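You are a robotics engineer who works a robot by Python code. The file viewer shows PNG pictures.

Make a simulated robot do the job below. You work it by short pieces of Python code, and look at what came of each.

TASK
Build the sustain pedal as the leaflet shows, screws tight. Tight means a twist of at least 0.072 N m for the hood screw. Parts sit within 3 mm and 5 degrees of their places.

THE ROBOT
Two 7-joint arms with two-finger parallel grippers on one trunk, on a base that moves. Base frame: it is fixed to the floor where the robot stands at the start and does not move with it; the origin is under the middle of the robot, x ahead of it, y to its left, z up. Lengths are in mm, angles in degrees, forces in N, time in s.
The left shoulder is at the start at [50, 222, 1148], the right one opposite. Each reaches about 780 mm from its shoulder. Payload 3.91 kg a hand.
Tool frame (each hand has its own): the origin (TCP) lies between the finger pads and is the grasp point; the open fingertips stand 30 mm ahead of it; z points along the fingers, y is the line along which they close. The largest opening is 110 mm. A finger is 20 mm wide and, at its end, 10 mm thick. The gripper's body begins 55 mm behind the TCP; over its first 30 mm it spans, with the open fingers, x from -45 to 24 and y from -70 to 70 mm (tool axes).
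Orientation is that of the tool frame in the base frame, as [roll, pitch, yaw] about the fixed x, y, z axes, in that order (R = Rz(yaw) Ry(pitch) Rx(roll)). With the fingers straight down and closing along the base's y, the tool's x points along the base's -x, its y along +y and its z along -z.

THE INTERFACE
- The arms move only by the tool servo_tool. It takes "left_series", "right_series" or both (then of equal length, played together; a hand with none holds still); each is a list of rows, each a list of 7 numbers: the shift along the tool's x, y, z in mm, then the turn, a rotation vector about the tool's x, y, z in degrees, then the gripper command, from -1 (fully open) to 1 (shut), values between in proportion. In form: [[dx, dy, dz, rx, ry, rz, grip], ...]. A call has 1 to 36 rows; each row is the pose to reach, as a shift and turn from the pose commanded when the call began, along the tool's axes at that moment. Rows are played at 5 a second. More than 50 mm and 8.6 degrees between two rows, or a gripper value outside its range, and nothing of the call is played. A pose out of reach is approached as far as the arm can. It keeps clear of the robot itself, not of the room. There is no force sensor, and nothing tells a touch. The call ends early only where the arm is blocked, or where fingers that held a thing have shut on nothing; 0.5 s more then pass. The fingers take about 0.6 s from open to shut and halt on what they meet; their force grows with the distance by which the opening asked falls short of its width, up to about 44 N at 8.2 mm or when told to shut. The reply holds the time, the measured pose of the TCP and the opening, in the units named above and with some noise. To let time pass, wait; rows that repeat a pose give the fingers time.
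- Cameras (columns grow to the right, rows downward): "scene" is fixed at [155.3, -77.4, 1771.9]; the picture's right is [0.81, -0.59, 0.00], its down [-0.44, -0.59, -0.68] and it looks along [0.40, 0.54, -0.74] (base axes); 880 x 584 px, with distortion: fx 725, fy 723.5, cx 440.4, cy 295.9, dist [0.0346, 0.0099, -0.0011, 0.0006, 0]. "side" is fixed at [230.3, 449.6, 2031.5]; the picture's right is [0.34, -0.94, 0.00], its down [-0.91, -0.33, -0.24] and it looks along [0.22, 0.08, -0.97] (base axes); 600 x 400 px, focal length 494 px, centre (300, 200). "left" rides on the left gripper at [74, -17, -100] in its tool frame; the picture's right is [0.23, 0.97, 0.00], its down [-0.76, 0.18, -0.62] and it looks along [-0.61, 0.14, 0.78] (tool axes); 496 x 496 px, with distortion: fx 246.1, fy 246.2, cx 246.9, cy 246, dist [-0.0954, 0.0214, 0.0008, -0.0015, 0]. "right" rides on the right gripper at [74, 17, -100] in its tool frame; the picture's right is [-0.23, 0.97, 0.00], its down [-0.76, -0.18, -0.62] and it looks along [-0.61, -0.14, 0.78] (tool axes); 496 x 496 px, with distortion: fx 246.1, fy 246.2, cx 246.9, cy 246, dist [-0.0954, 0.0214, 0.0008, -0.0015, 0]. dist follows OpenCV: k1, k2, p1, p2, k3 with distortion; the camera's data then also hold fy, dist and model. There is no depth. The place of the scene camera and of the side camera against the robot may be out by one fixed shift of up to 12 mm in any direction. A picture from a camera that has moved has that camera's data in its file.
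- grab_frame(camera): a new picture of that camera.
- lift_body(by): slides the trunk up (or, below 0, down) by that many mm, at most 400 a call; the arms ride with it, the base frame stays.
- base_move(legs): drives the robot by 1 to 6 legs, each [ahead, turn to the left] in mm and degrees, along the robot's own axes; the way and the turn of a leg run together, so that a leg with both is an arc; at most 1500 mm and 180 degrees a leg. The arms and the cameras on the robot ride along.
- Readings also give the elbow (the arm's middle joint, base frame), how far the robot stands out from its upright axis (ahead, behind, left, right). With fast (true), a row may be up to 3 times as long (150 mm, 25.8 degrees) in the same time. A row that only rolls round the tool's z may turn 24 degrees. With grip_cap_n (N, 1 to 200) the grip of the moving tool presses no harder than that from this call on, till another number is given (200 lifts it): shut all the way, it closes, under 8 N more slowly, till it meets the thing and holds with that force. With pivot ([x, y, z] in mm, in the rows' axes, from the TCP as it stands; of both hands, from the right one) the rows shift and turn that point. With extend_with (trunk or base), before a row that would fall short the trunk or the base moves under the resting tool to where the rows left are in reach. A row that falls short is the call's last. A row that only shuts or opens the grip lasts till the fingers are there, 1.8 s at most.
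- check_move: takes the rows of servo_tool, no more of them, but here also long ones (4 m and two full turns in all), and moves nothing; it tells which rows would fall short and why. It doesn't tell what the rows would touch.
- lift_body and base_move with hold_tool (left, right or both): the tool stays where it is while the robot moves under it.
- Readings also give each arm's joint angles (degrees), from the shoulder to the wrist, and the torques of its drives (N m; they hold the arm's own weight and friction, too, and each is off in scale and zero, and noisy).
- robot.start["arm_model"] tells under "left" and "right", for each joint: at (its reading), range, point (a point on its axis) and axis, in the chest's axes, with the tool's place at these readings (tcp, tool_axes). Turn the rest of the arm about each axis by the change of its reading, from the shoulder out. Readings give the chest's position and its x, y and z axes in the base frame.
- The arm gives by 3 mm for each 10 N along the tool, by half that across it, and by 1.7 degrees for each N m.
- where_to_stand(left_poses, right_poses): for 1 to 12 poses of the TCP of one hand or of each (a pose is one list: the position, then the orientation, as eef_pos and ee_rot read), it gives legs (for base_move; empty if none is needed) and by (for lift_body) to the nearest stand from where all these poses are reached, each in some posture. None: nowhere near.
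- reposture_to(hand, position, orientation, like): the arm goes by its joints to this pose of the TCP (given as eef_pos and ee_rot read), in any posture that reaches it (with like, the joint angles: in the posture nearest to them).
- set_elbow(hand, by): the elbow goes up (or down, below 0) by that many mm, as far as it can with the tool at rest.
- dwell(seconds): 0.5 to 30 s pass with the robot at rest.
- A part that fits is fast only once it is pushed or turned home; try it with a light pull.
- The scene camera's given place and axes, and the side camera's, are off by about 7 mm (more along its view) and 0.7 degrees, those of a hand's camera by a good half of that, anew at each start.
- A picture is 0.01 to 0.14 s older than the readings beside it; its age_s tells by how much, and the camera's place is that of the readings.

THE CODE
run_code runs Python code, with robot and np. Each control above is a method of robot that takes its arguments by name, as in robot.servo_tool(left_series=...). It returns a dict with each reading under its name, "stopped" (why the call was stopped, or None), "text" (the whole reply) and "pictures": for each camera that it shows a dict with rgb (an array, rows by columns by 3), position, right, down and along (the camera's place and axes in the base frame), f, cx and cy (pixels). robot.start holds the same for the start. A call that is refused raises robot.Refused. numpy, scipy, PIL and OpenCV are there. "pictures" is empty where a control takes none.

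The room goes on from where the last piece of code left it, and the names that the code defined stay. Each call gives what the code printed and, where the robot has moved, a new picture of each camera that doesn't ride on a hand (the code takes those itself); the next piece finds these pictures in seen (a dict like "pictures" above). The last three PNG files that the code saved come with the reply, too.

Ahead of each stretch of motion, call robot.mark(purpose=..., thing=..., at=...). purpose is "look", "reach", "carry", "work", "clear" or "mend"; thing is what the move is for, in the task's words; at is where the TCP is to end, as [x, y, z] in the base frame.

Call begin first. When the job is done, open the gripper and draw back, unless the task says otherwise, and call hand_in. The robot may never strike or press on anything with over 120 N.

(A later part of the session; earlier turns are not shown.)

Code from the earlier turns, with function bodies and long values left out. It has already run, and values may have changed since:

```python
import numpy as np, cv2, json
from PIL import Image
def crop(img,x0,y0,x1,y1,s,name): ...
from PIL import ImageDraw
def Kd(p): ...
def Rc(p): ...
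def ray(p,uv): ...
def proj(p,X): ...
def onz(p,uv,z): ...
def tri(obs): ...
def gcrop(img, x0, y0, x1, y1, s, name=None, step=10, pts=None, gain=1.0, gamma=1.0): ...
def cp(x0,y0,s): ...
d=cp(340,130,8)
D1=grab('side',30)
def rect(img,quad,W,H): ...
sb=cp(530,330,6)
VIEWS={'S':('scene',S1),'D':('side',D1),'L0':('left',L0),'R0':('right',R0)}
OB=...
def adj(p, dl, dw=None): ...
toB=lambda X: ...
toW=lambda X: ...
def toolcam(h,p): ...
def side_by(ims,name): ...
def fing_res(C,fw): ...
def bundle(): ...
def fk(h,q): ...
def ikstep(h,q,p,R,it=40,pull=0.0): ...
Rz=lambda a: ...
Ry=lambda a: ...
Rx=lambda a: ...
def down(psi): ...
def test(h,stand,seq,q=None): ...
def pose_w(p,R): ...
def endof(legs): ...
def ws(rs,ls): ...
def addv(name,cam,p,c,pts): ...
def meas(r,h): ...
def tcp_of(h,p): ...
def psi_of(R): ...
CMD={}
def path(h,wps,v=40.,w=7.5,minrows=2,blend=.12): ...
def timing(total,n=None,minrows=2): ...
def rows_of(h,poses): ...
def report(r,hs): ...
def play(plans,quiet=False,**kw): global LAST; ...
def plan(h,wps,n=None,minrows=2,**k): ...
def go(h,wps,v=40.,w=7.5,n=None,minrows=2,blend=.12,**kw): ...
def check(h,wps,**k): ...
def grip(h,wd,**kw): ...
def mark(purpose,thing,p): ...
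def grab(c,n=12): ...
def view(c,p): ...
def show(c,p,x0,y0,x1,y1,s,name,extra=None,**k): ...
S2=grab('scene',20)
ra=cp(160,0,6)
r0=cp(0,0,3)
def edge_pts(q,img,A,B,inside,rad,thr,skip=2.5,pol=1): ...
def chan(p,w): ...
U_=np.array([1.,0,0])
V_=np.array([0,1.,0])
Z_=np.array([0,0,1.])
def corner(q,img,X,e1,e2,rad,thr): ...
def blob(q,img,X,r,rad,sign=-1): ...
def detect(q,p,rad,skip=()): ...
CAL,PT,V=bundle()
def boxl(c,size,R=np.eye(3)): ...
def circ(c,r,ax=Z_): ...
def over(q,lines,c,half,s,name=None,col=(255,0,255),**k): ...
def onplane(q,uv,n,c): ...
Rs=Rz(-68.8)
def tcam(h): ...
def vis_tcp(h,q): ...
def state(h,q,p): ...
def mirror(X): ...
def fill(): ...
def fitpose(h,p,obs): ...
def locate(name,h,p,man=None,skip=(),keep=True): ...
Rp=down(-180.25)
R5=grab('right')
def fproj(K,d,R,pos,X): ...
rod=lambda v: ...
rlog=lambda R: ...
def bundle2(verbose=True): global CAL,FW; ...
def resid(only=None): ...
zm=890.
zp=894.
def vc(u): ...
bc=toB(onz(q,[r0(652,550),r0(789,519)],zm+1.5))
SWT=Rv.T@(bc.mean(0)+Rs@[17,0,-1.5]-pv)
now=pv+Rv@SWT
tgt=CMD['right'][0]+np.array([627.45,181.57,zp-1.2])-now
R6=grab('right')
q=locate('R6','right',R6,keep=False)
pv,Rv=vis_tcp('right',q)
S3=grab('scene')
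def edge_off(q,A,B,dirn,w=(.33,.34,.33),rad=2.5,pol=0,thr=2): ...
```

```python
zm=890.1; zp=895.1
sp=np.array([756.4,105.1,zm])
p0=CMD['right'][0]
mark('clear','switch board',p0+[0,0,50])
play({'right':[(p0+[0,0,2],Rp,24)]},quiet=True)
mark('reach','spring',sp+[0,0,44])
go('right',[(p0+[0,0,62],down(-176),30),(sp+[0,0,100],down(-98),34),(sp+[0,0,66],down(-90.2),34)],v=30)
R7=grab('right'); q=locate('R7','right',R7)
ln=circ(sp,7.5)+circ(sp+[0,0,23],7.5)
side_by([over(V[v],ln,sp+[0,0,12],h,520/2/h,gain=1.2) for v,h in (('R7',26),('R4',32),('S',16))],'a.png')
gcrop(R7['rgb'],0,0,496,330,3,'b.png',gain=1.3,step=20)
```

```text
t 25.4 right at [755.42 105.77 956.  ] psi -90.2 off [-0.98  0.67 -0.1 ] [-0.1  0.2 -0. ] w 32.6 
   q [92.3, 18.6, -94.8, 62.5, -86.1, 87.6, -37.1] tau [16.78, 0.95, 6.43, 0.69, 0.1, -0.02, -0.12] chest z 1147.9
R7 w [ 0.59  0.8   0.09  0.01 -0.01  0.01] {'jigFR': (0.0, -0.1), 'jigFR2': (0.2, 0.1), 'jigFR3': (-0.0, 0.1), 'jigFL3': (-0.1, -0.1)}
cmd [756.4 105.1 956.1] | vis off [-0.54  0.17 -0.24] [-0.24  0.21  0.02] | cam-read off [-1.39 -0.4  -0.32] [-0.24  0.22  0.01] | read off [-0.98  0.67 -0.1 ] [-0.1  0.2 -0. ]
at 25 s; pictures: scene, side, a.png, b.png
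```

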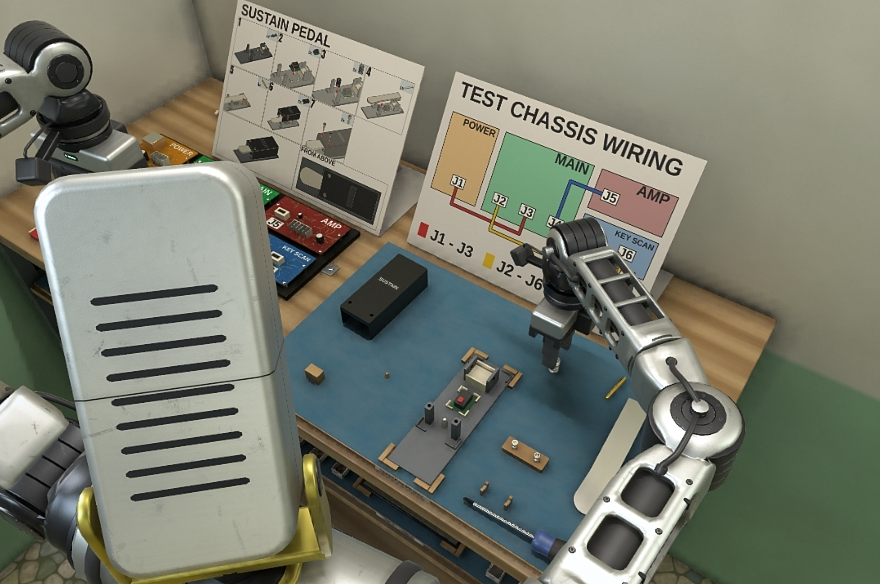

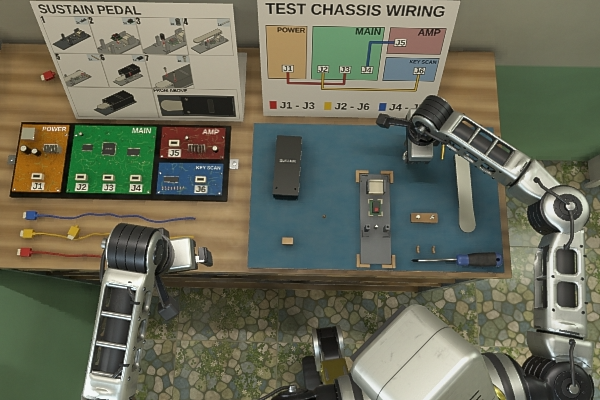

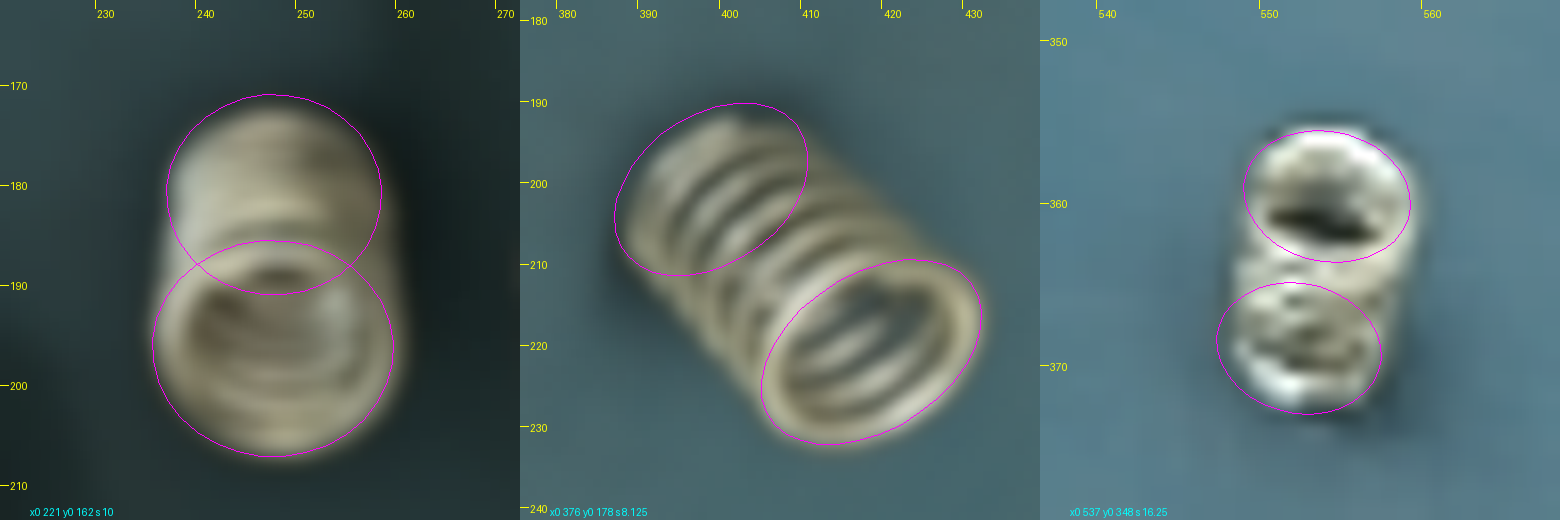

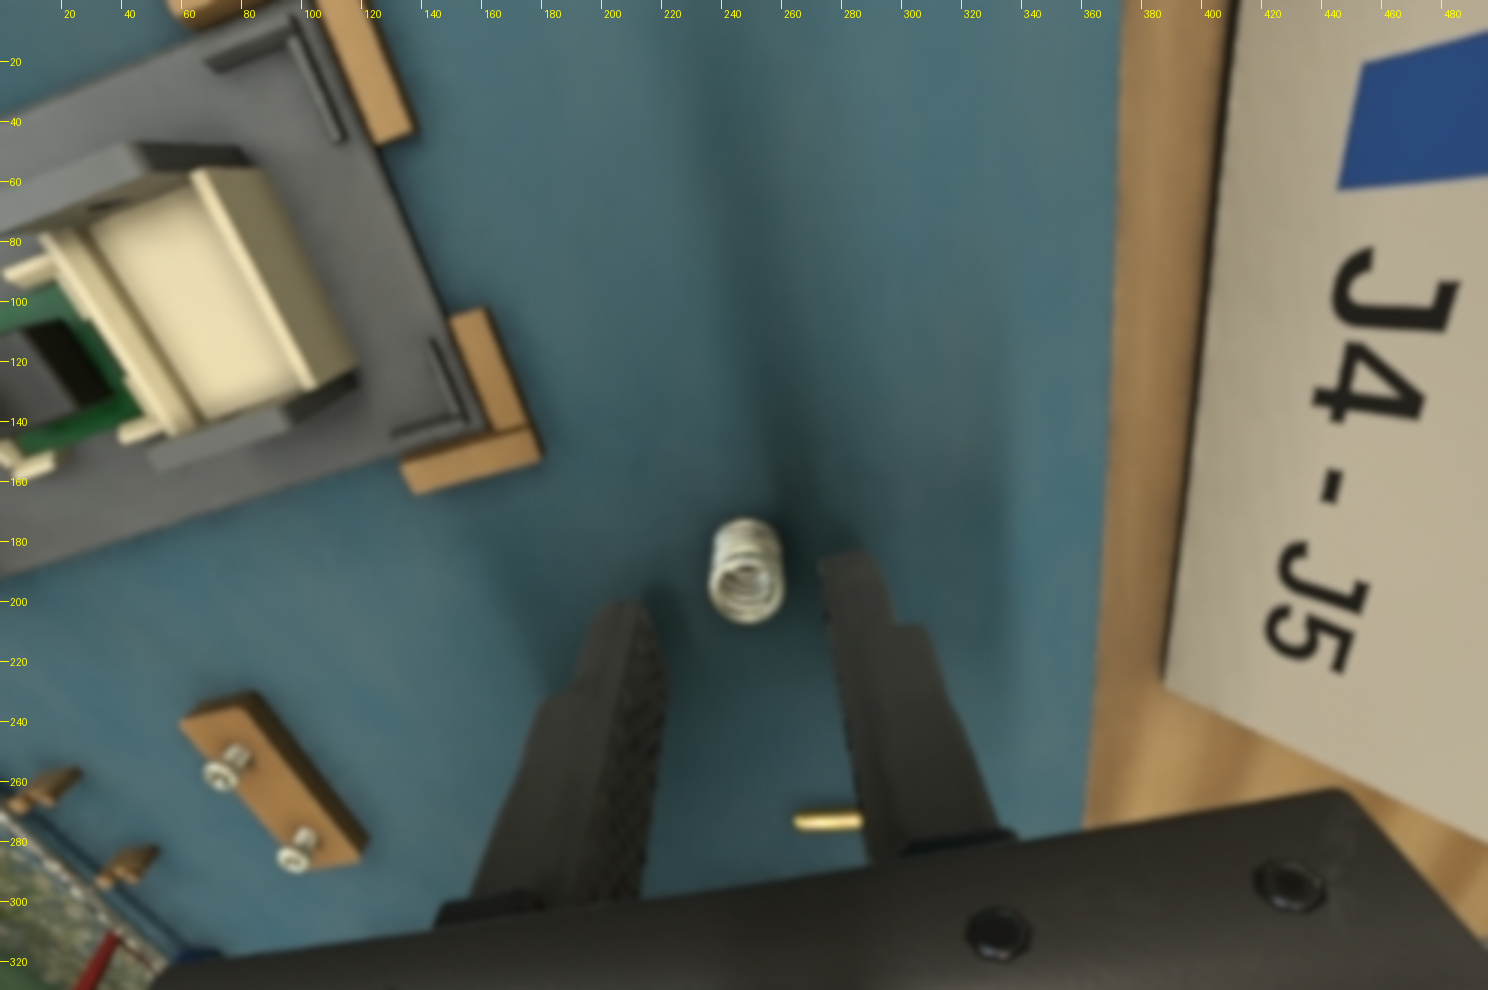

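```python
sp=np.array([756.8,104.9,zm]); pv,Rv=vis_tcp('right',V['R7']); off=pv-CMD['right'][0]
go('right',[(sp+[0,0,40]-off*[1,1,0],down(-90.2),26)],v=16,quiet=True)
grip('right',0,grip_cap_n=14)
R8=grab('right'); q=locate('R8','right',R8)
pv,Rv=vis_tcp('right',q); SPT=Rv.T@(sp-pv); print('spring foot in tool',SPT)
a=over(q,circ(sp,7.7)+circ(sp+[0,0,23.3],7.7),sp+[0,0,12],40,8,gain=1.3)
peg=np.array([580.6,181.7,zp]); SPT[1]=0
tgt=peg-down(-90.2)@SPT; p0=CMD['right'][0]
mark('carry','spring',tgt)
go('right',[(p0+[0,0,68],None,0),(tgt+[0,0,66],None,0),(tgt+[0,0,26],None,0)],v=30)
R9=grab('right'); q=locate('R9','right',R9)
pv,Rv=vis_tcp('right',q); c=pv+Rv@SPT; print('spring foot',c)
side_by([a,over(q,circ(c,7.7)+circ(c+[0,0,23.3],7.7),c+[0,0,12],40,8,gain=1.3)],'a.png')
gcrop(R9['rgb'],0,0,496,330,3,'b.png',gain=1.3,step=20)
```

```text
t 27.7 right at [757.8  103.47 929.4 ] psi -90.3 off [ 0.45 -1.25 -0.7 ] [-0.  -0.1 -0.1] w 14.8 
   q [89.8, 18.6, -95.6, 62.2, -87.6, 84.8, -37.3] tau [17.33, 1.41, 6.5, 0.75, 0.17, 0.05, -0.09] chest z 1147.9
R8 w [-1.24 -0.8   0.48 -0.    0.01  0.01] {'jigFR': (0.0, -0.1), 'jigFR2': (0.1, 0.0), 'jigFR3': (-0.1, 0.1), 'jigFL3': (-0.1, -0.0)}
cmd [757.34 104.73 930.1 ] | vis off [-0.03 -0.22  0.08] [ 0.04 -0.16 -0.04] | cam-read off [ 1.41  0.13 -0.4 ] [ 0.03 -0.17 -0.05] | read off [ 0.45 -1.25 -0.7 ] [-0.  -0.1 -0.1]
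spring foot in tool [ 0.37 -0.63 40.08]
t 30.8 right at [579.67 181.11 962.8 ] psi -90.4 off [-0.93 -0.22  1.62] [-0.1 -0.1 -0.2] w 14.7 
   q [95.6, 17.6, -95.6, 100.1, -85.5, 85.2, 1.3] tau [13.35, 0.99, 6.87, 0.48, 0.08, -0.01, -0.04] chest z 1147.6
R9 w [ 0.78  0.19 -1.03 -0.04  0.14 -0.03] {'jigNR': (-0.6, 0.2), 'jigNR2': (0.3, -0.2), 'jigNR3': (-0.4, -0.0), 'jigNL': (-0.3, 0.2), 'jigNL2': (0.3, -0.0), 'jigNL3': (-0.0, 0.2), 'jigFR': (0.0, -0.0), 'jigFR3': (-0.2, 0.5), 'jigFL': (-0.2, -0.1), 'jigFL2': (0.2, -0.1), 'jigFL3': (-0.2, 0.2), 'postL': (0.1, -0.3), 'postR': (0.5, 0.4), 'crNR': (0.1, -0.3), 'crNL': (0.4, 0.3), 'crFR': (-0.1, -0.3), 'crFL': (-0.1, -0.5)}
cmd [580.6  181.33 961.18] | vis off [ 0.33 -0.12  0.15] [ 0.03 -0.   -0.06] | cam-read off [-0.2  -0.06  1.14] [ 0.03 -0.14 -0.03] | read off [-0.93 -0.22  1.62] [-0.1 -0.1 -0.2]
spring foot [580.94 181.61 921.25]
at 31 s; pictures: scene, side, a.png, b.png
```

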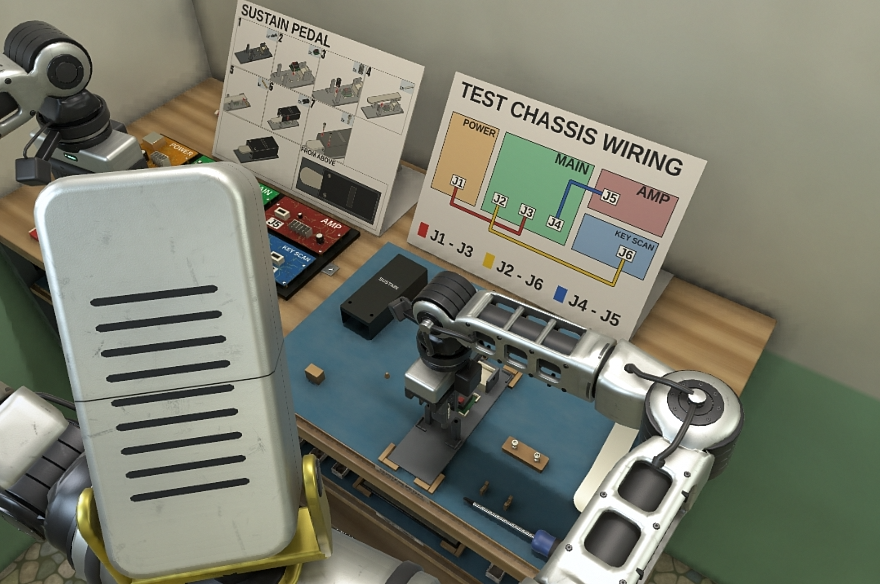

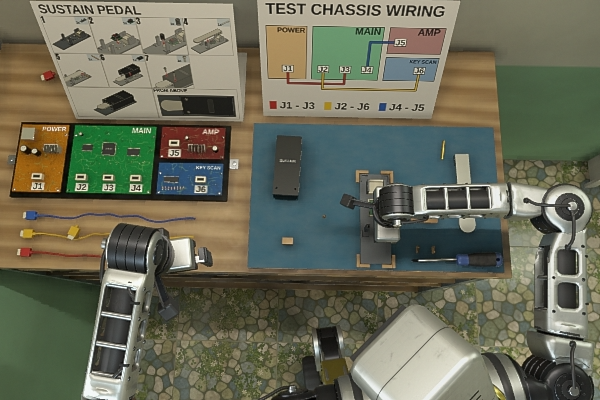

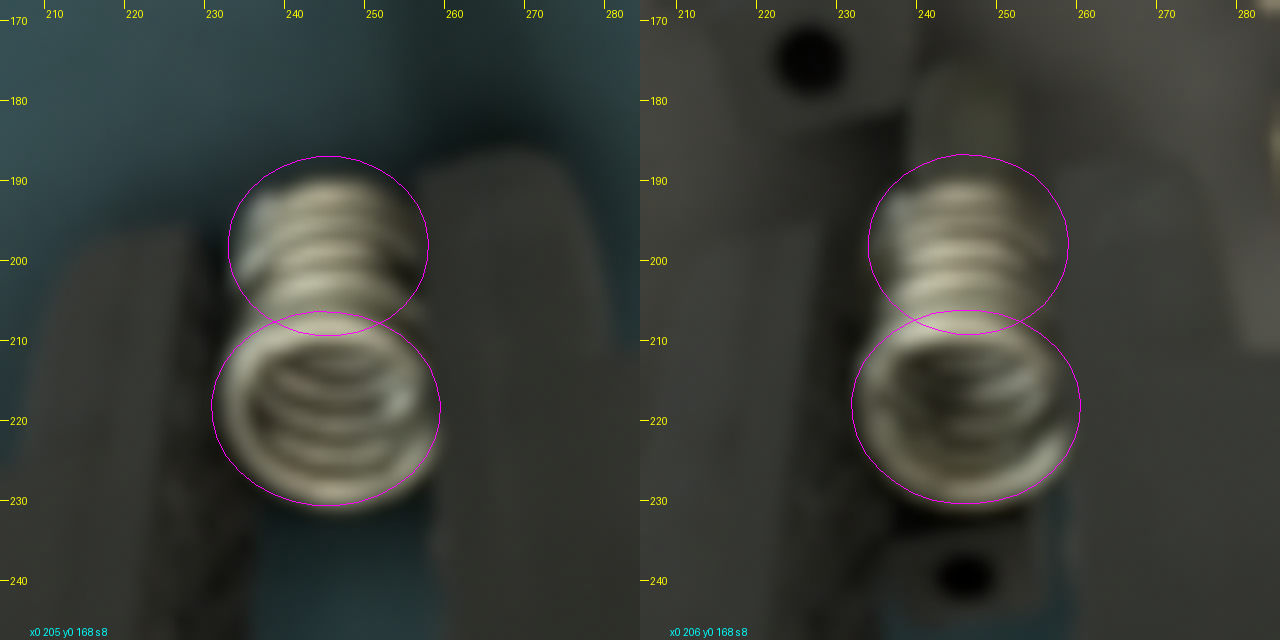

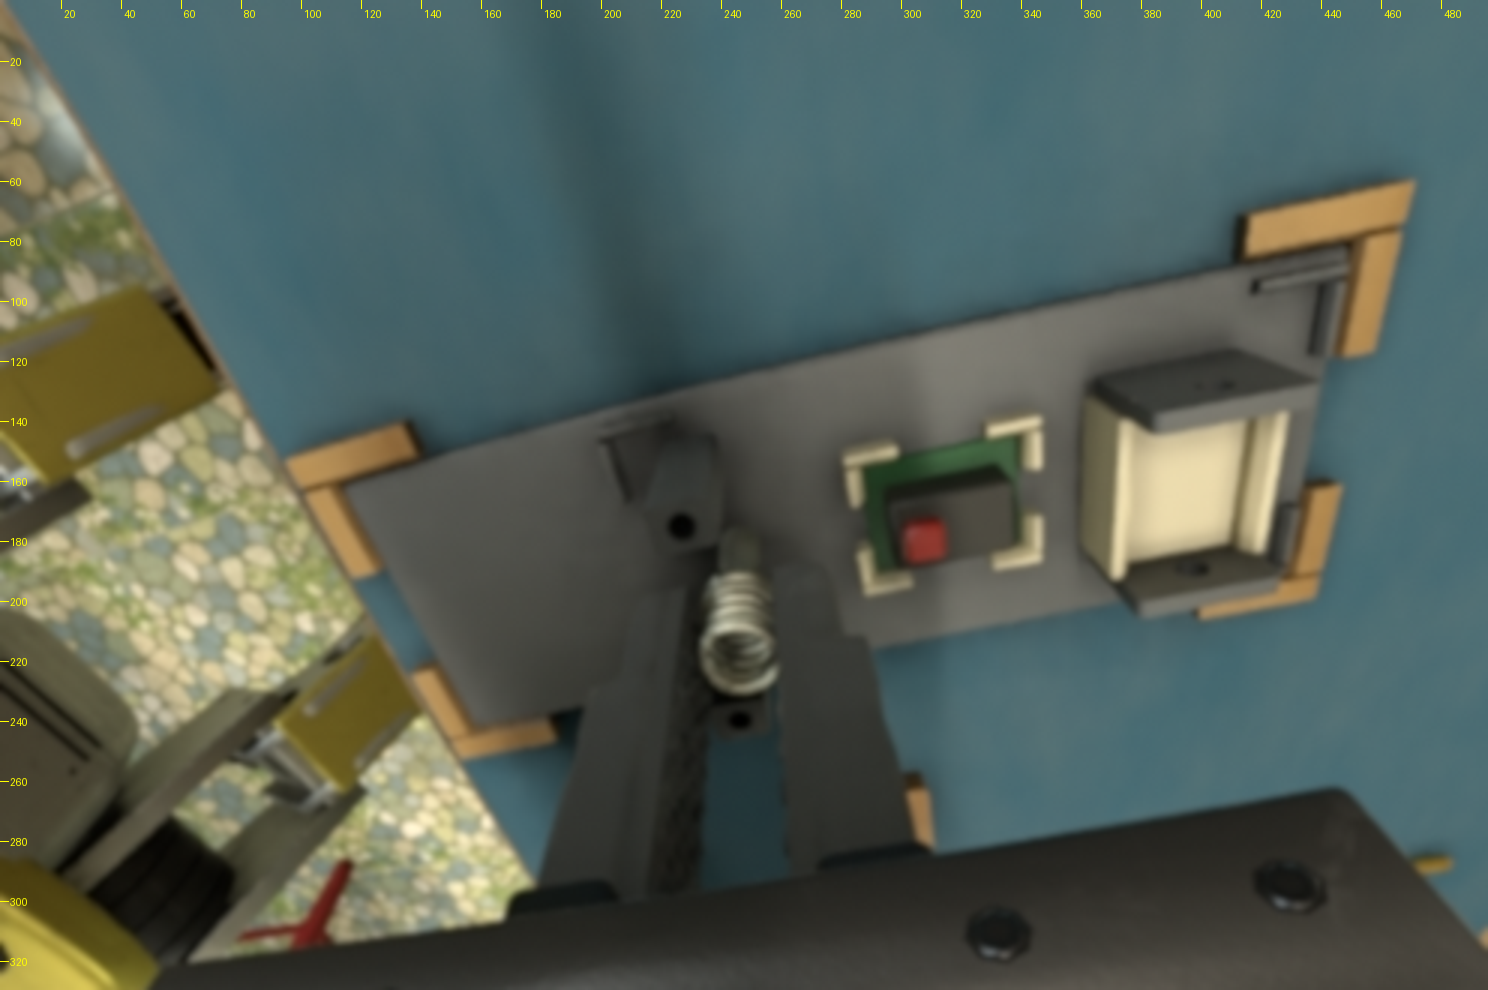

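```python
R9['rgb']=grab('right',50)['rgb']; V['R9']['rgb']=R9['rgb']
p0=CMD['right'][0]
go('right',[(p0+[-.2,.4,-26.7],None,0)],v=8)
R10=grab('right',60); R10['nocmd']=True; q=locate('R10','right',R10)
pv,Rv=vis_tcp('right',q); c=pv+Rv@SPT; print('spring foot',c)
over(q,circ(c,7.7)+circ(c+[0,0,23.3],7.7),c+[0,0,12],40,7,'a.png',gain=1.5)
bundle2(); resid()
side_by([over(V[v],[],(676,181.4,914),(42,54),9,gain=2.2) for v in('R9','R10')],'b.png')
```

```text
t 32.3 right at [581.16 181.44 934.2 ] psi -90.4 off [ 0.76 -0.29 -0.28] [-0.  -0.1 -0.2] w 14.7 
   q [92.9, 17.2, -97.6, 99.8, -88.5, 82.8, 1.6] tau [13.65, 0.32, 7.11, 0.57, 0.23, -0.07, -0.08] chest z 1147.6
R10 w [ 0.8   0.27 -0.54 -0.    0.05  0.03] {'jigNR2': (0.4, 0.1), 'jigNR3': (0.0, -0.1), 'jigNL': (-0.4, 0.0), 'jigNL2': (0.2, 0.0), 'jigFR3': (-0.3, 0.5), 'jigFL2': (-0.0, -0.2), 'postL': (-0.2, 0.0), 'postR': (0.5, 0.3), 'crNL': (0.3, 0.1), 'crFR': (-0.1, -0.3), 'crFL': (-0.1, -0.6)}
cmd [580.4  181.73 934.48] | vis off [ 0.48  0.3  -0.33] [ 0.08 -0.01 -0.06] | cam-read off [-0.32  0.29  0.21] [ 0.07 -0.06 -0.1 ] | read off [ 0.76 -0.29 -0.28] [-0.  -0.1 -0.2]
spring foot [580.89 182.45 894.07]
chi2 212 of 331 L [-2.47  1.3  -2.91 -0.06  0.06  0.06] R [ 1.47  0.61  5.88 -0.21 -0.41 -0.04] fw [-0.26  0.85  0.06] coff {'left': array([0., 0., 0.]), 'right': array([-0.27, -0.21,  0.11])}
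postR    [575.27 159.78 933.81] 
postL    [575.63 203.72 933.83] 
jigNR    [486.64 137.17 896.41] 
jigNL    [487.03 227.   896.4 ] 
jigFR    [720.11 136.47 896.43] 
cone     [605.94 301.54 898.98] 
matNL    [482.9  478.94 890.19] 
matFL    [840.38 476.83 890.19] 
matFR    [ 838.97 -116.41  890.19] 
matNR    [ 481.72 -113.31  890.19] 
blkNL    [536.12 399.04 910.9 ] 
blkNR    [536.04 374.56 910.89] 
blkFR    [551.42 374.55 910.88] 
blkFL    [551.4  399.01 910.89] 
hoodHR0  [661.72 370.81 931.98] 
hoodHL0  [663.8  414.78 931.98] 
peg      [580.34 181.68 913.49] 
spring   [756.18 105.12 913.1 ] 
jigFR2   [689.63 136.49 896.44] 
crNR     [606.47 164.76 901.6 ] 
crFR     [648.01 164.71 901.65] 
scL      [605.23  83.91 910.16] 
scR      [604.99  49.72 910.16] 
jigNR2   [517.16 137.2  896.46] 
jigNR3   [486.66 168.01 896.44] 
jigNL2   [517.28 226.94 896.43] 
jigNL3   [486.92 196.44 896.41] 
jigFL2   [689.87 226.16 896.44] 
jigFR3   [720.11 166.88 896.41] 
jigFL    [720.24 226.1  896.46] 
jigFL3   [720.21 195.69 896.43] 
crFL     [648.07 198.19 901.64] 
crNL     [606.64 198.36 901.63]
at 32 s; pictures: scene, side, a.png, b.png
```

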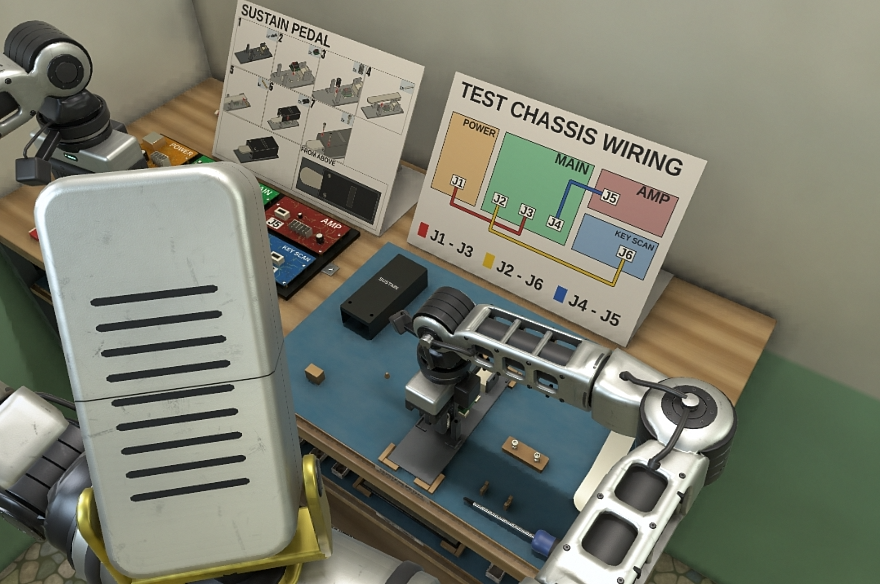

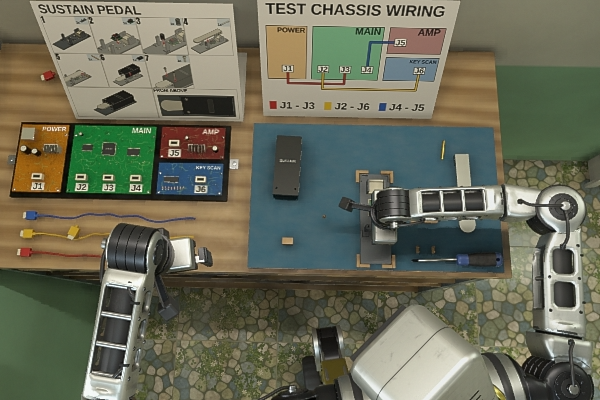

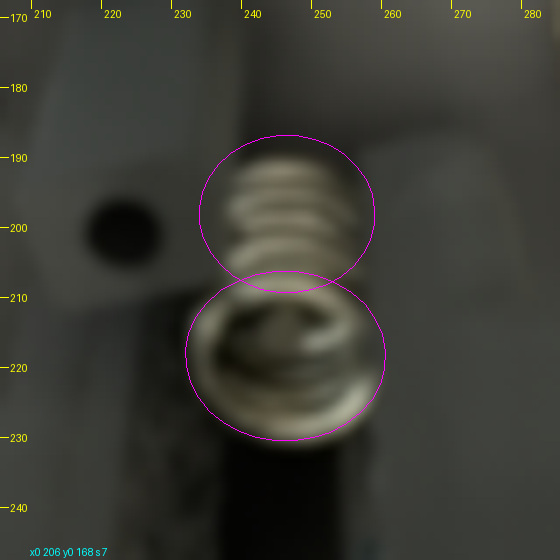

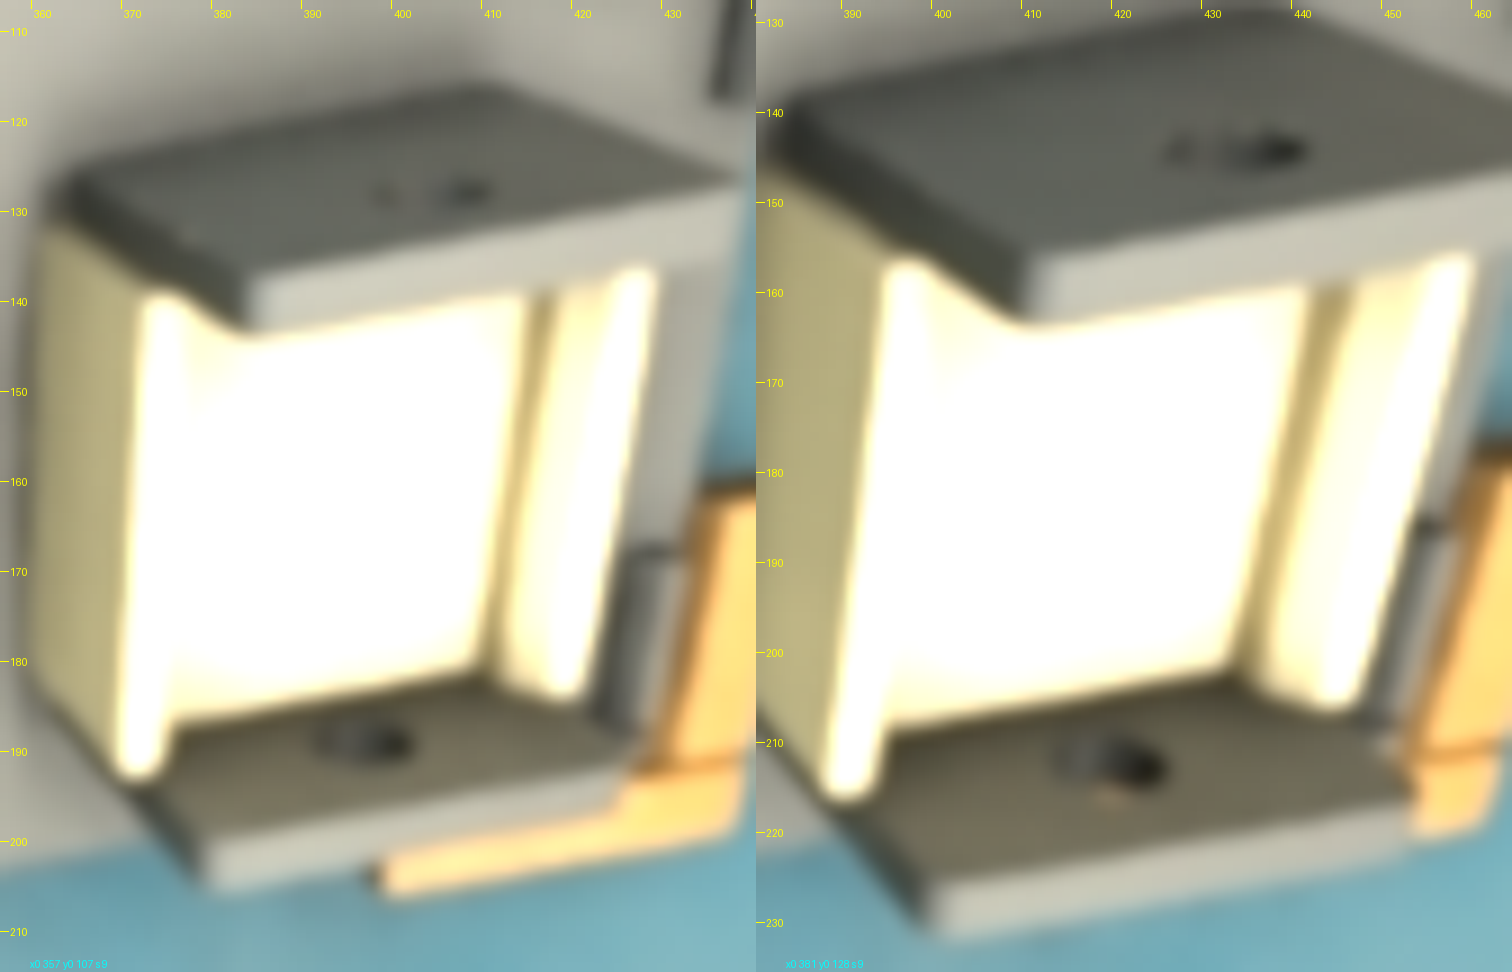

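```python
def line_fit(views,A,B,d1,d2,rad=2.5,w=(.33,.34,.33),pol=0,thr=2,name=''):
    """offset of a straight edge along d1,d2 from several views"""
    A=np.array(A,float);B=np.array(B,float); e=(B-A)/np.linalg.norm(B-A); M=[];b=[]; o=np.zeros(2)
    for it in range(2):
        M=[];b=[];used=[]; sh=o[0]*d1+o[1]*d2
        for v in views:
            q=V[v]; rr=(A+B)/2+sh-toB(q['position']); n=np.cross(e,rr); n/=np.linalg.norm(n)
            if n@d1<0: n=-n
            r=edge_off(q,A+sh,B+sh,n,w,rad if it==0 else 1.5,pol,thr)
            if r is None or r[3]<.5: continue
            wt=q['f']/np.linalg.norm(rr); M.append([wt*n@d1,wt*n@d2]); b.append(wt*r[0]); used.append(v)
        if len(M)<2: print(name,'too few',used); return None
        x=np.linalg.lstsq(np.array(M),np.array(b),rcond=None)[0]; o=o+x
    c=(A+B)/2+o[0]*d1+o[1]*d2; print(name,c,dict(zip(used,np.round(np.array(M)@x-b,2).tolist()))); return c
V['R6']=locate('R6','right',R6,keep=False)
for v in ('R4','R6','R8','R10'): print(v,vis_tcp('right',V[v])[0])
# switch on the mat: body top edges
ex=Rs[:,0]; ey=Rs[:,1]; cs=np.array([662.1,89.7,904.3])
for v in ('R2','R4','S','R1','L0'):
    print(v,'mat: body top rear edge',edge_off(V[v],cs-12*ex-5*ey,cs-12*ex+5*ey,-ex,rad=1.8),'near side',edge_off(V[v],cs-10*ex-7*ey,cs+3*ex-7*ey,-ey,rad=1.8))
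for v in ('R7','R9','R10'):
    z=908.4
    print(v,'far',edge_off(V[v],(639.3,176,z),(639.3,187,z),U_,rad=1.8),'near',edge_off(V[v],(615.3,182,z),(615.3,187.5,z),-U_,rad=1.8),'left',edge_off(V[v],(618,188.5,z),(637,188.5,z),V_,rad=1.8),'right',edge_off(V[v],(628,174.5,z),(637,174.5,z),-V_,rad=1.8))
ln=boxl((627.3,181.5,894.4+1.5),(34,26,3))+boxl((627.3,181.5,894.4+8.5),(24,14,11))
side_by([over(V[v],ln,(627.3,181.5,900),h,520/2/h,gain=1.8) for v,h in (('R7',40),('R9',40),('R10',44))],'a.png')
vs=['R2','R4','R5','R6','R7','R8','R9','R10']
line_fit(['R2','R4','R9','R10'],(662,159.8,921),(688,159.7,921),V_,Z_,name='R cheek outer top')
line_fit(vs,(664,164.3,921),(686,164.2,921),V_,Z_,name='R cheek inner top')
line_fit(vs[2:],(664,198.5,921),(686,198.4,921),V_,Z_,name='L cheek inner top')
line_fit(vs[2:],(664,203,921),(686,202.9,921),V_,Z_,name='L cheek outer top')
```

```text
R6 w [ 1.12 -0.83  0.22 -0.01 -0.01 -0.03] {'jigFR2': (-0.1, 0.2), 'jigFL': (0.1, -0.2), 'jigFL2': (0.2, 0.1), 'jigFL3': (-0.1, -0.2), 'crFR': (-0.1, 0.1), 'crFL': (0.1, 0.0)}
cmd [627.91 181.12 930.17] | vis off [-0.21 -0.08  2.49] [-0.04 -0.12  0.23] | cam-read off [-1.02  1.05  2.28] [-0.03 -0.11  0.26] | read off [-1.46  0.7   2.93] [-0.1  -0.2   0.35]
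R4 [661.78  90.55 927.84]
R6 [627.7  181.04 932.66]
R8 [757.28 104.37 930.15]
R10 [580.62 181.97 934.21]
R2 mat: body top rear edge None near side [-0.54 -2.14  0.03  0.24]
R4 mat: body top rear edge None near side [ 0.15 -0.16  0.09  0.47]
S mat: body top rear edge [ 0.88 12.03  0.71  1.  ] near side [ 0.75 -0.32  0.14  1.  ]
R1 mat: body top rear edge [ 1.61 -5.99  0.14  1.  ] near side [ 0.29 -1.88  0.06  1.  ]
L0 mat: body top rear edge [ 1.92 -8.7   0.04  1.  ] near side [ 0.82 -1.11  0.05  1.  ]
R7 far [-0.49 -1.58  0.02  0.91] near None left None right None
R9 far [-0.11 -0.53  0.03  0.8 ] near [1.1  7.61 0.   0.29] left [ 0.13 -3.08  0.05  1.  ] right None
R10 far [ 0.16 -0.97  0.08  0.88] near [-0.91  0.73  0.    0.29] left [ 0.16 -3.37  0.08  1.  ] right None
R cheek outer top [675.   160.23 920.13] {'R2': -0.09, 'R4': 0.13, 'R9': -0.61, 'R10': 0.47}
R cheek inner top [675.   164.68 915.12] {'R2': -0.13, 'R4': 0.03, 'R5': 0.21, 'R6': 0.16, 'R7': -0.21, 'R8': -0.24, 'R9': 0.09}
L cheek inner top too few ['R7']
L cheek outer top [675.   201.74 927.7 ] {'R5': -0.17, 'R6': 0.11, 'R7': 0.06}
at 32 s; pictures: a.png
```

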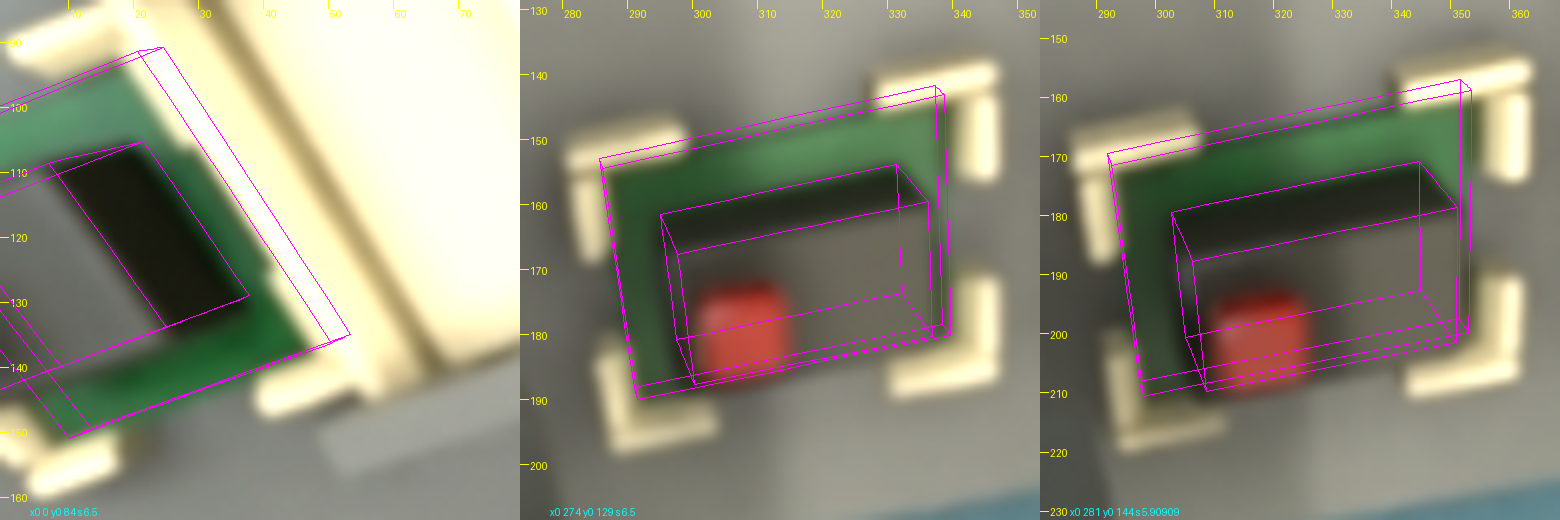

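```python
c9=cp(357,107,9); c10=lambda X,Y: cp(381,128,9)(X-756,Y); c5=cp(130,20,7)
CH={'L near out':[('R9',c9(247,276)),('R10',c10(1031,256)),('R5',c5(413,1045))],
'L near in':[('R9',c9(243,339)),('R10',c10(1022,327)),('R5',c5(470,1035))],
'R near in':[('R9',c9(202,846)),('R10',c10(934,885)),('R5',c5(938,919)),('R2',ra(724,343))],
'R near out':[('R9',c9(200,896)),('R10',c10(930,941)),('R5',c5(997,909)),('R2',ra(712,401))],
'R far in':[('R9',c9(637,765)),('R10',c10(1424,794)),('R5',c5(848,470)),('R2',ra(1082,433))],
'R far out':[('R9',c9(628,810)),('R10',c10(1412,840)),('R5',c5(913,455)),('R2',ra(1066,490))],
}
for k,o in CH.items():
    X,e=tri([(V[v],uv) for v,uv in o]); print(k,toB(X),e)
def rectify(q,o,a,b,ra,rb,s,gain=1.,norm=False,step=2,lab=(0,0)):
    ga=np.arange(ra[0],ra[1],1/s); gb=np.arange(rb[1],rb[0],-1/s); A,B=np.meshgrid(ga,gb)
    uv=proj(q,toW(np.array(o)+A.reshape(-1,1)*a+B.reshape(-1,1)*b)).astype(np.float32)
    im=cv2.remap(q['rgb'].astype(np.float32),uv[:,0].reshape(A.shape),uv[:,1].reshape(A.shape),cv2.INTER_CUBIC)*gain
    if norm:
        h,w=A.shape; cc=im[h//4:3*h//4,w//4:3*w//4]; lo,hi=np.percentile(cc,0.2),np.percentile(cc,90); im=(im-lo)/(hi-lo)*170+20
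    im=Image.fromarray(np.clip(im,0,255).astype(np.uint8)); dr=ImageDraw.Draw(im)
    for x in np.arange(np.ceil(ra[0]/step)*step,ra[1],step): dr.line([((x-ra[0])*s,0),((x-ra[0])*s,8)],fill=(255,255,0)); dr.text(((x-ra[0])*s+2,8),'%g'%x,fill=(255,255,0))
    for y in np.arange(np.ceil(rb[0]/step)*step,rb[1],step): dr.line([(0,(rb[1]-y)*s),(8,(rb[1]-y)*s)],fill=(255,255,0)); dr.text((10,(rb[1]-y)*s-5),'%g'%y,fill=(255,255,0))
    im.info['m']=lambda x,y:((x-ra[0])*s,(rb[1]-y)*s); im.info['s']=s
    return im
def ring(im,x,y,r,col=(255,0,255)):
    X,Y=im.info['m'](x,y); r=r*im.info['s']; ImageDraw.Draw(im).ellipse([X-r,Y-r,X+r,Y+r],outline=col); return im
def grid(rows,name):
    W=max(sum(i.width for i in r) for r in rows); H=sum(max(i.height for i in r) for r in rows); o=Image.new('RGB',(W,H)); y=0
    for r in rows:
        x=0
        for i in r: o.paste(i,(x,y)); x+=i.width
        y+=max(i.height for i in r)
    o.save(name)
f=lambda v,vv: rectify(V[v],(0,vv,0),U_,Z_,(665,686),(906,924),17,norm=True)
grid([[f('R9',164.5),f('R10',164.5),f('R9',202.8),f('R10',202.8)],[f('R5',198.3),f('R6',198.3),f('S',198.3),f('S',160)]],'a.png')
```

```text
L near out [660.81 202.49 924.57] [array([ 0.5, -0.4]), array([ 0.4, -0.6]), array([1.1, 0.5])]
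L near in [660.76 198.56 924.47] [array([ 0.3, -0.1]), array([-0.1, -0.1]), array([0.3, 0.1])]
R near in [660.8  164.05 924.59] [array([ 0.5, -0.7]), array([ 0.2, -0.2]), array([0.8, 0.7]), array([-0.1,  0.3])]
R near out [660.8  160.16 925.01] [array([ 0.5, -0.5]), array([ 0. , -0.1]), array([0.4, 0.6]), array([-0.2,  0.5])]
R far in [689.36 164.33 925.46] [array([-1. , -0.1]), array([0. , 0.5]), array([-0.3,  0.1]), array([1.1, 0. ])]
R far out [689.57 160.56 925.21] [array([-1.,  0.]), array([-0.5,  1. ]), array([-0.9, -0.6]), array([ 1.1, -0.3])]
at 32 s; pictures: a.png
```

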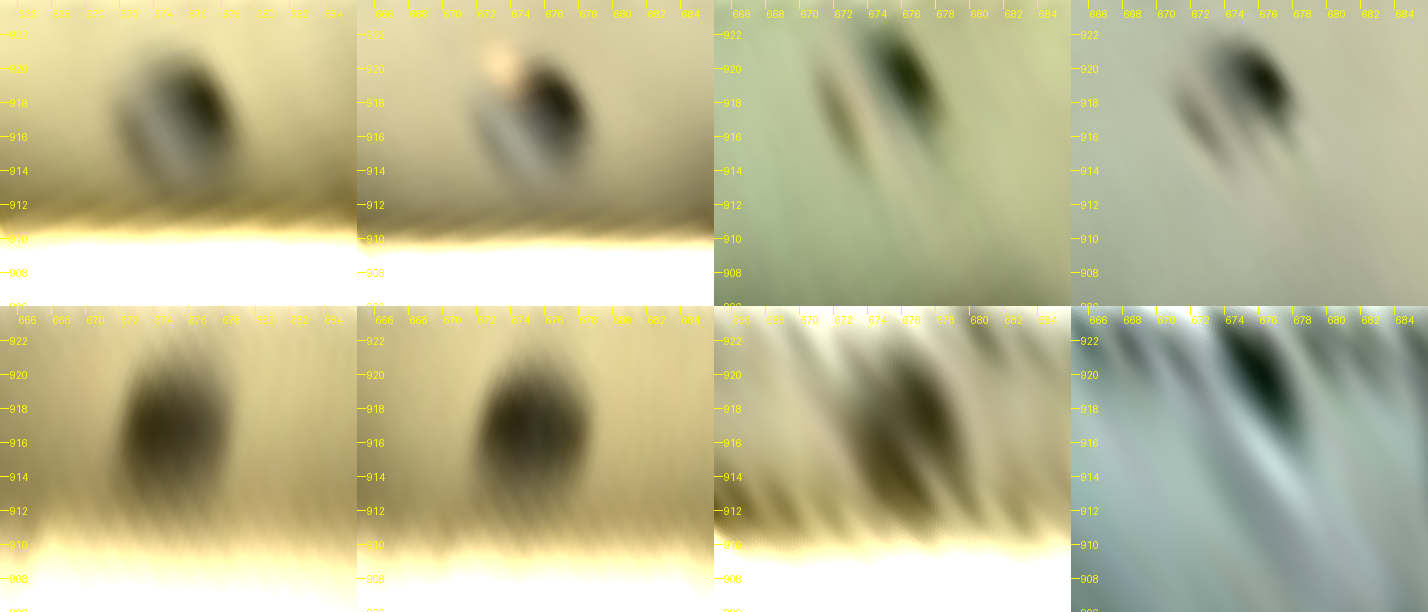

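```python
zm=890.3; zp=894.6
V['S2']=adj(S2,CAL['scene']); V['D1']=adj(D1,CAL['side'])
f=lambda v: rectify(V[v],(0,0,zm+3),U_,V_,(740,812),(-2,30),10,step=5,gain=1.2)
grid([[f('S'),f('D1')],[f('R7'),f('R9')]],'a.png')
for n,o in {'lever FL':(sb(595,406),d(919,192)),'lever FR':(sb(724,467),d(1030,193))}.items():
    X,e=tri([(V['S'],o[0]),(V['D'],o[1])]); print(n,toB(X),e)
sl=np.array([1,0,.05])
f=lambda v: rectify(V[v],(0,0,895.5-572*.05),sl,V_,(560,780),(-62,-2),6,step=10)
grid([[f('S')],[f('S2')],[f('D1')]],'b.png')
```

```text
lever FL [761.81 -11.87 906.02] [array([-0.,  0.]), array([ 0., -0.])]
lever FR [760.82 -44.12 909.  ] [array([ 0.1, -0. ]), array([-0.,  0.])]
at 32 s; pictures: a.png, b.png
```

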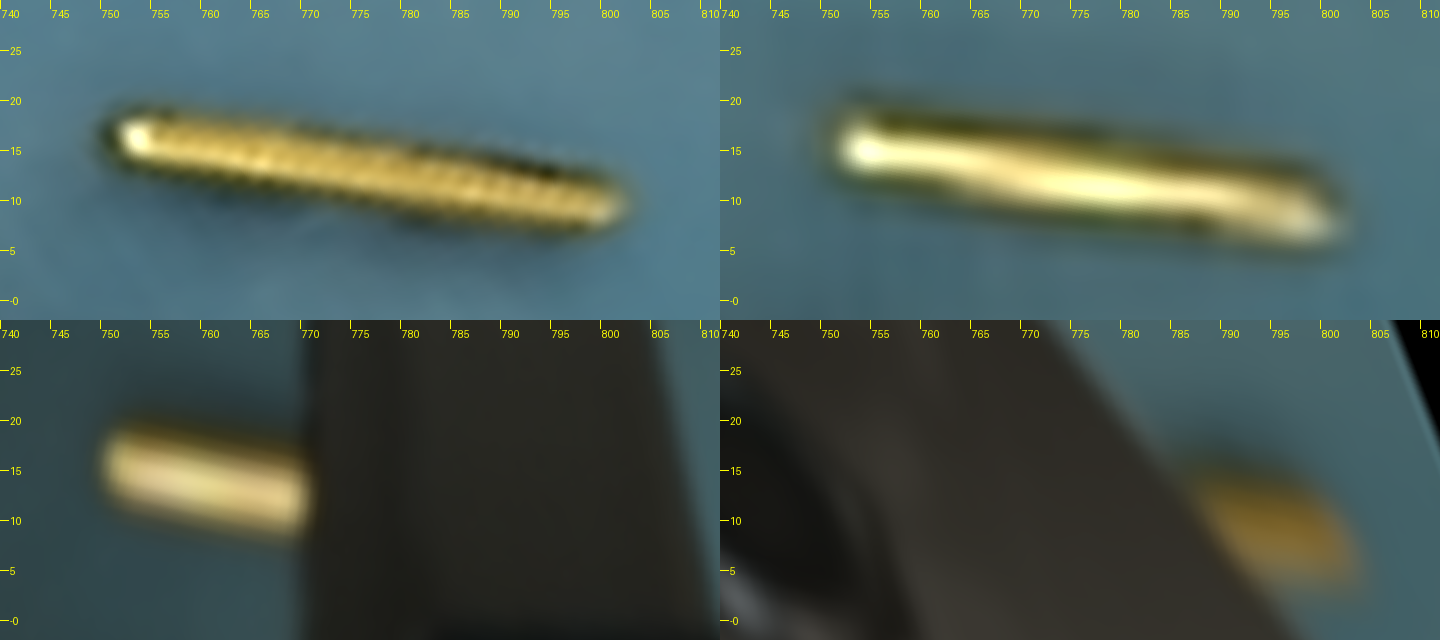

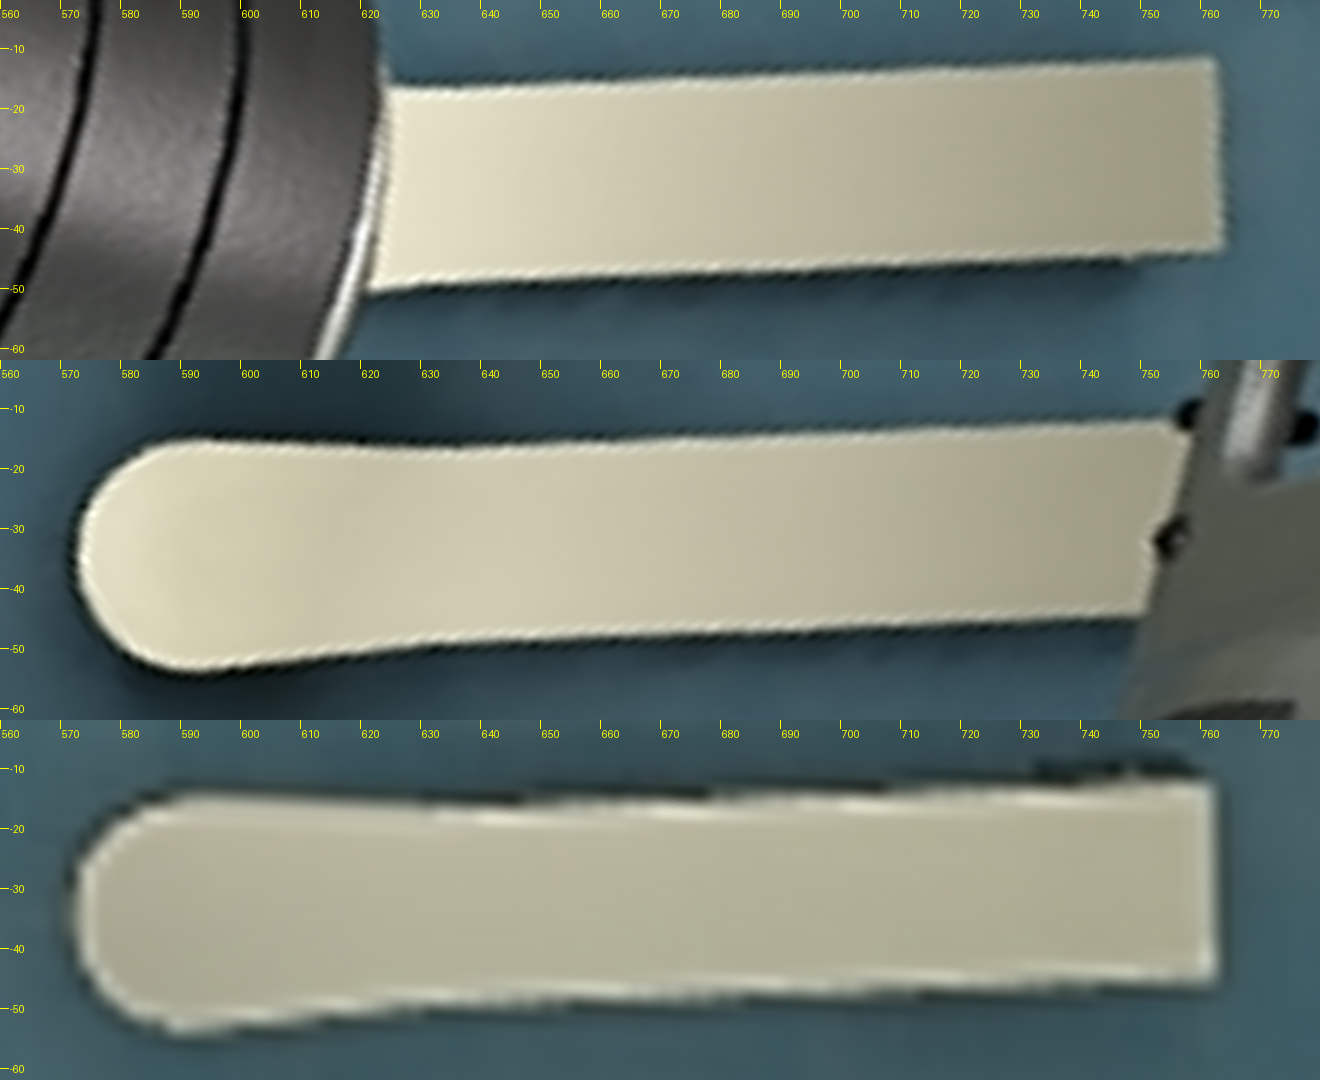

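```python
p0=CMD['right'][0]
mark('clear','spring',p0+[0,0,50])
grip('right',22,quiet=True)
lg=np.array([692,-30.1,922])
mark('reach','lever',lg)
Rl=Rz(2.1)@Ry(-3.5)@down(-180)
print(Rl[:,0])
go('right',[(p0+[0,0,30],None,22,15),(p0+[3,-5,66],down(-93),26,20),(lg+[0,0,66],down(-170),54),(lg+[-1.7,0,28],Rl,54)],v=35)
R11=grab('right',40); q=locate('R11','right',R11)
show('right',R11,0,0,496,330,3,'a.png',gain=1.2,step=20)
S4=grab('scene'); gcrop(S4['rgb'],405,345,525,455,7,'b.png',gain=1.2)
```

```text
[1.   0.04 0.06]
t 36.9 right at [690.76 -30.07 951.  ] psi -177.7 off [0.46 0.03 1.  ] [0.2  0.01 0.21] w 54.6 
   q [97.3, 49.6, -101.2, 98.6, -89.0, 81.6, 55.5] tau [12.95, 0.76, 7.2, 0.28, -0.04, -0.02, -0.06] chest z 1147.9
R11 w [ 1.93  1.05  0.13  0.01  0.02 -0.06] {'jigFR': (0.3, -0.2), 'jigFR2': (0.2, -0.3), 'crNR': (-0.7, -0.1), 'crFR': (-0.1, 0.8)}
cmd [690.3 -30.1 950. ] | vis off [0.47 1.52 0.57] [ 0.18 -0.06  0.12] | cam-read off [-1.69  1.06  0.41] [ 0.17 -0.08  0.18] | read off [0.46 0.03 1.  ] [0.2  0.01 0.21]
at 37 s; pictures: scene, side, a.png, b.png
```

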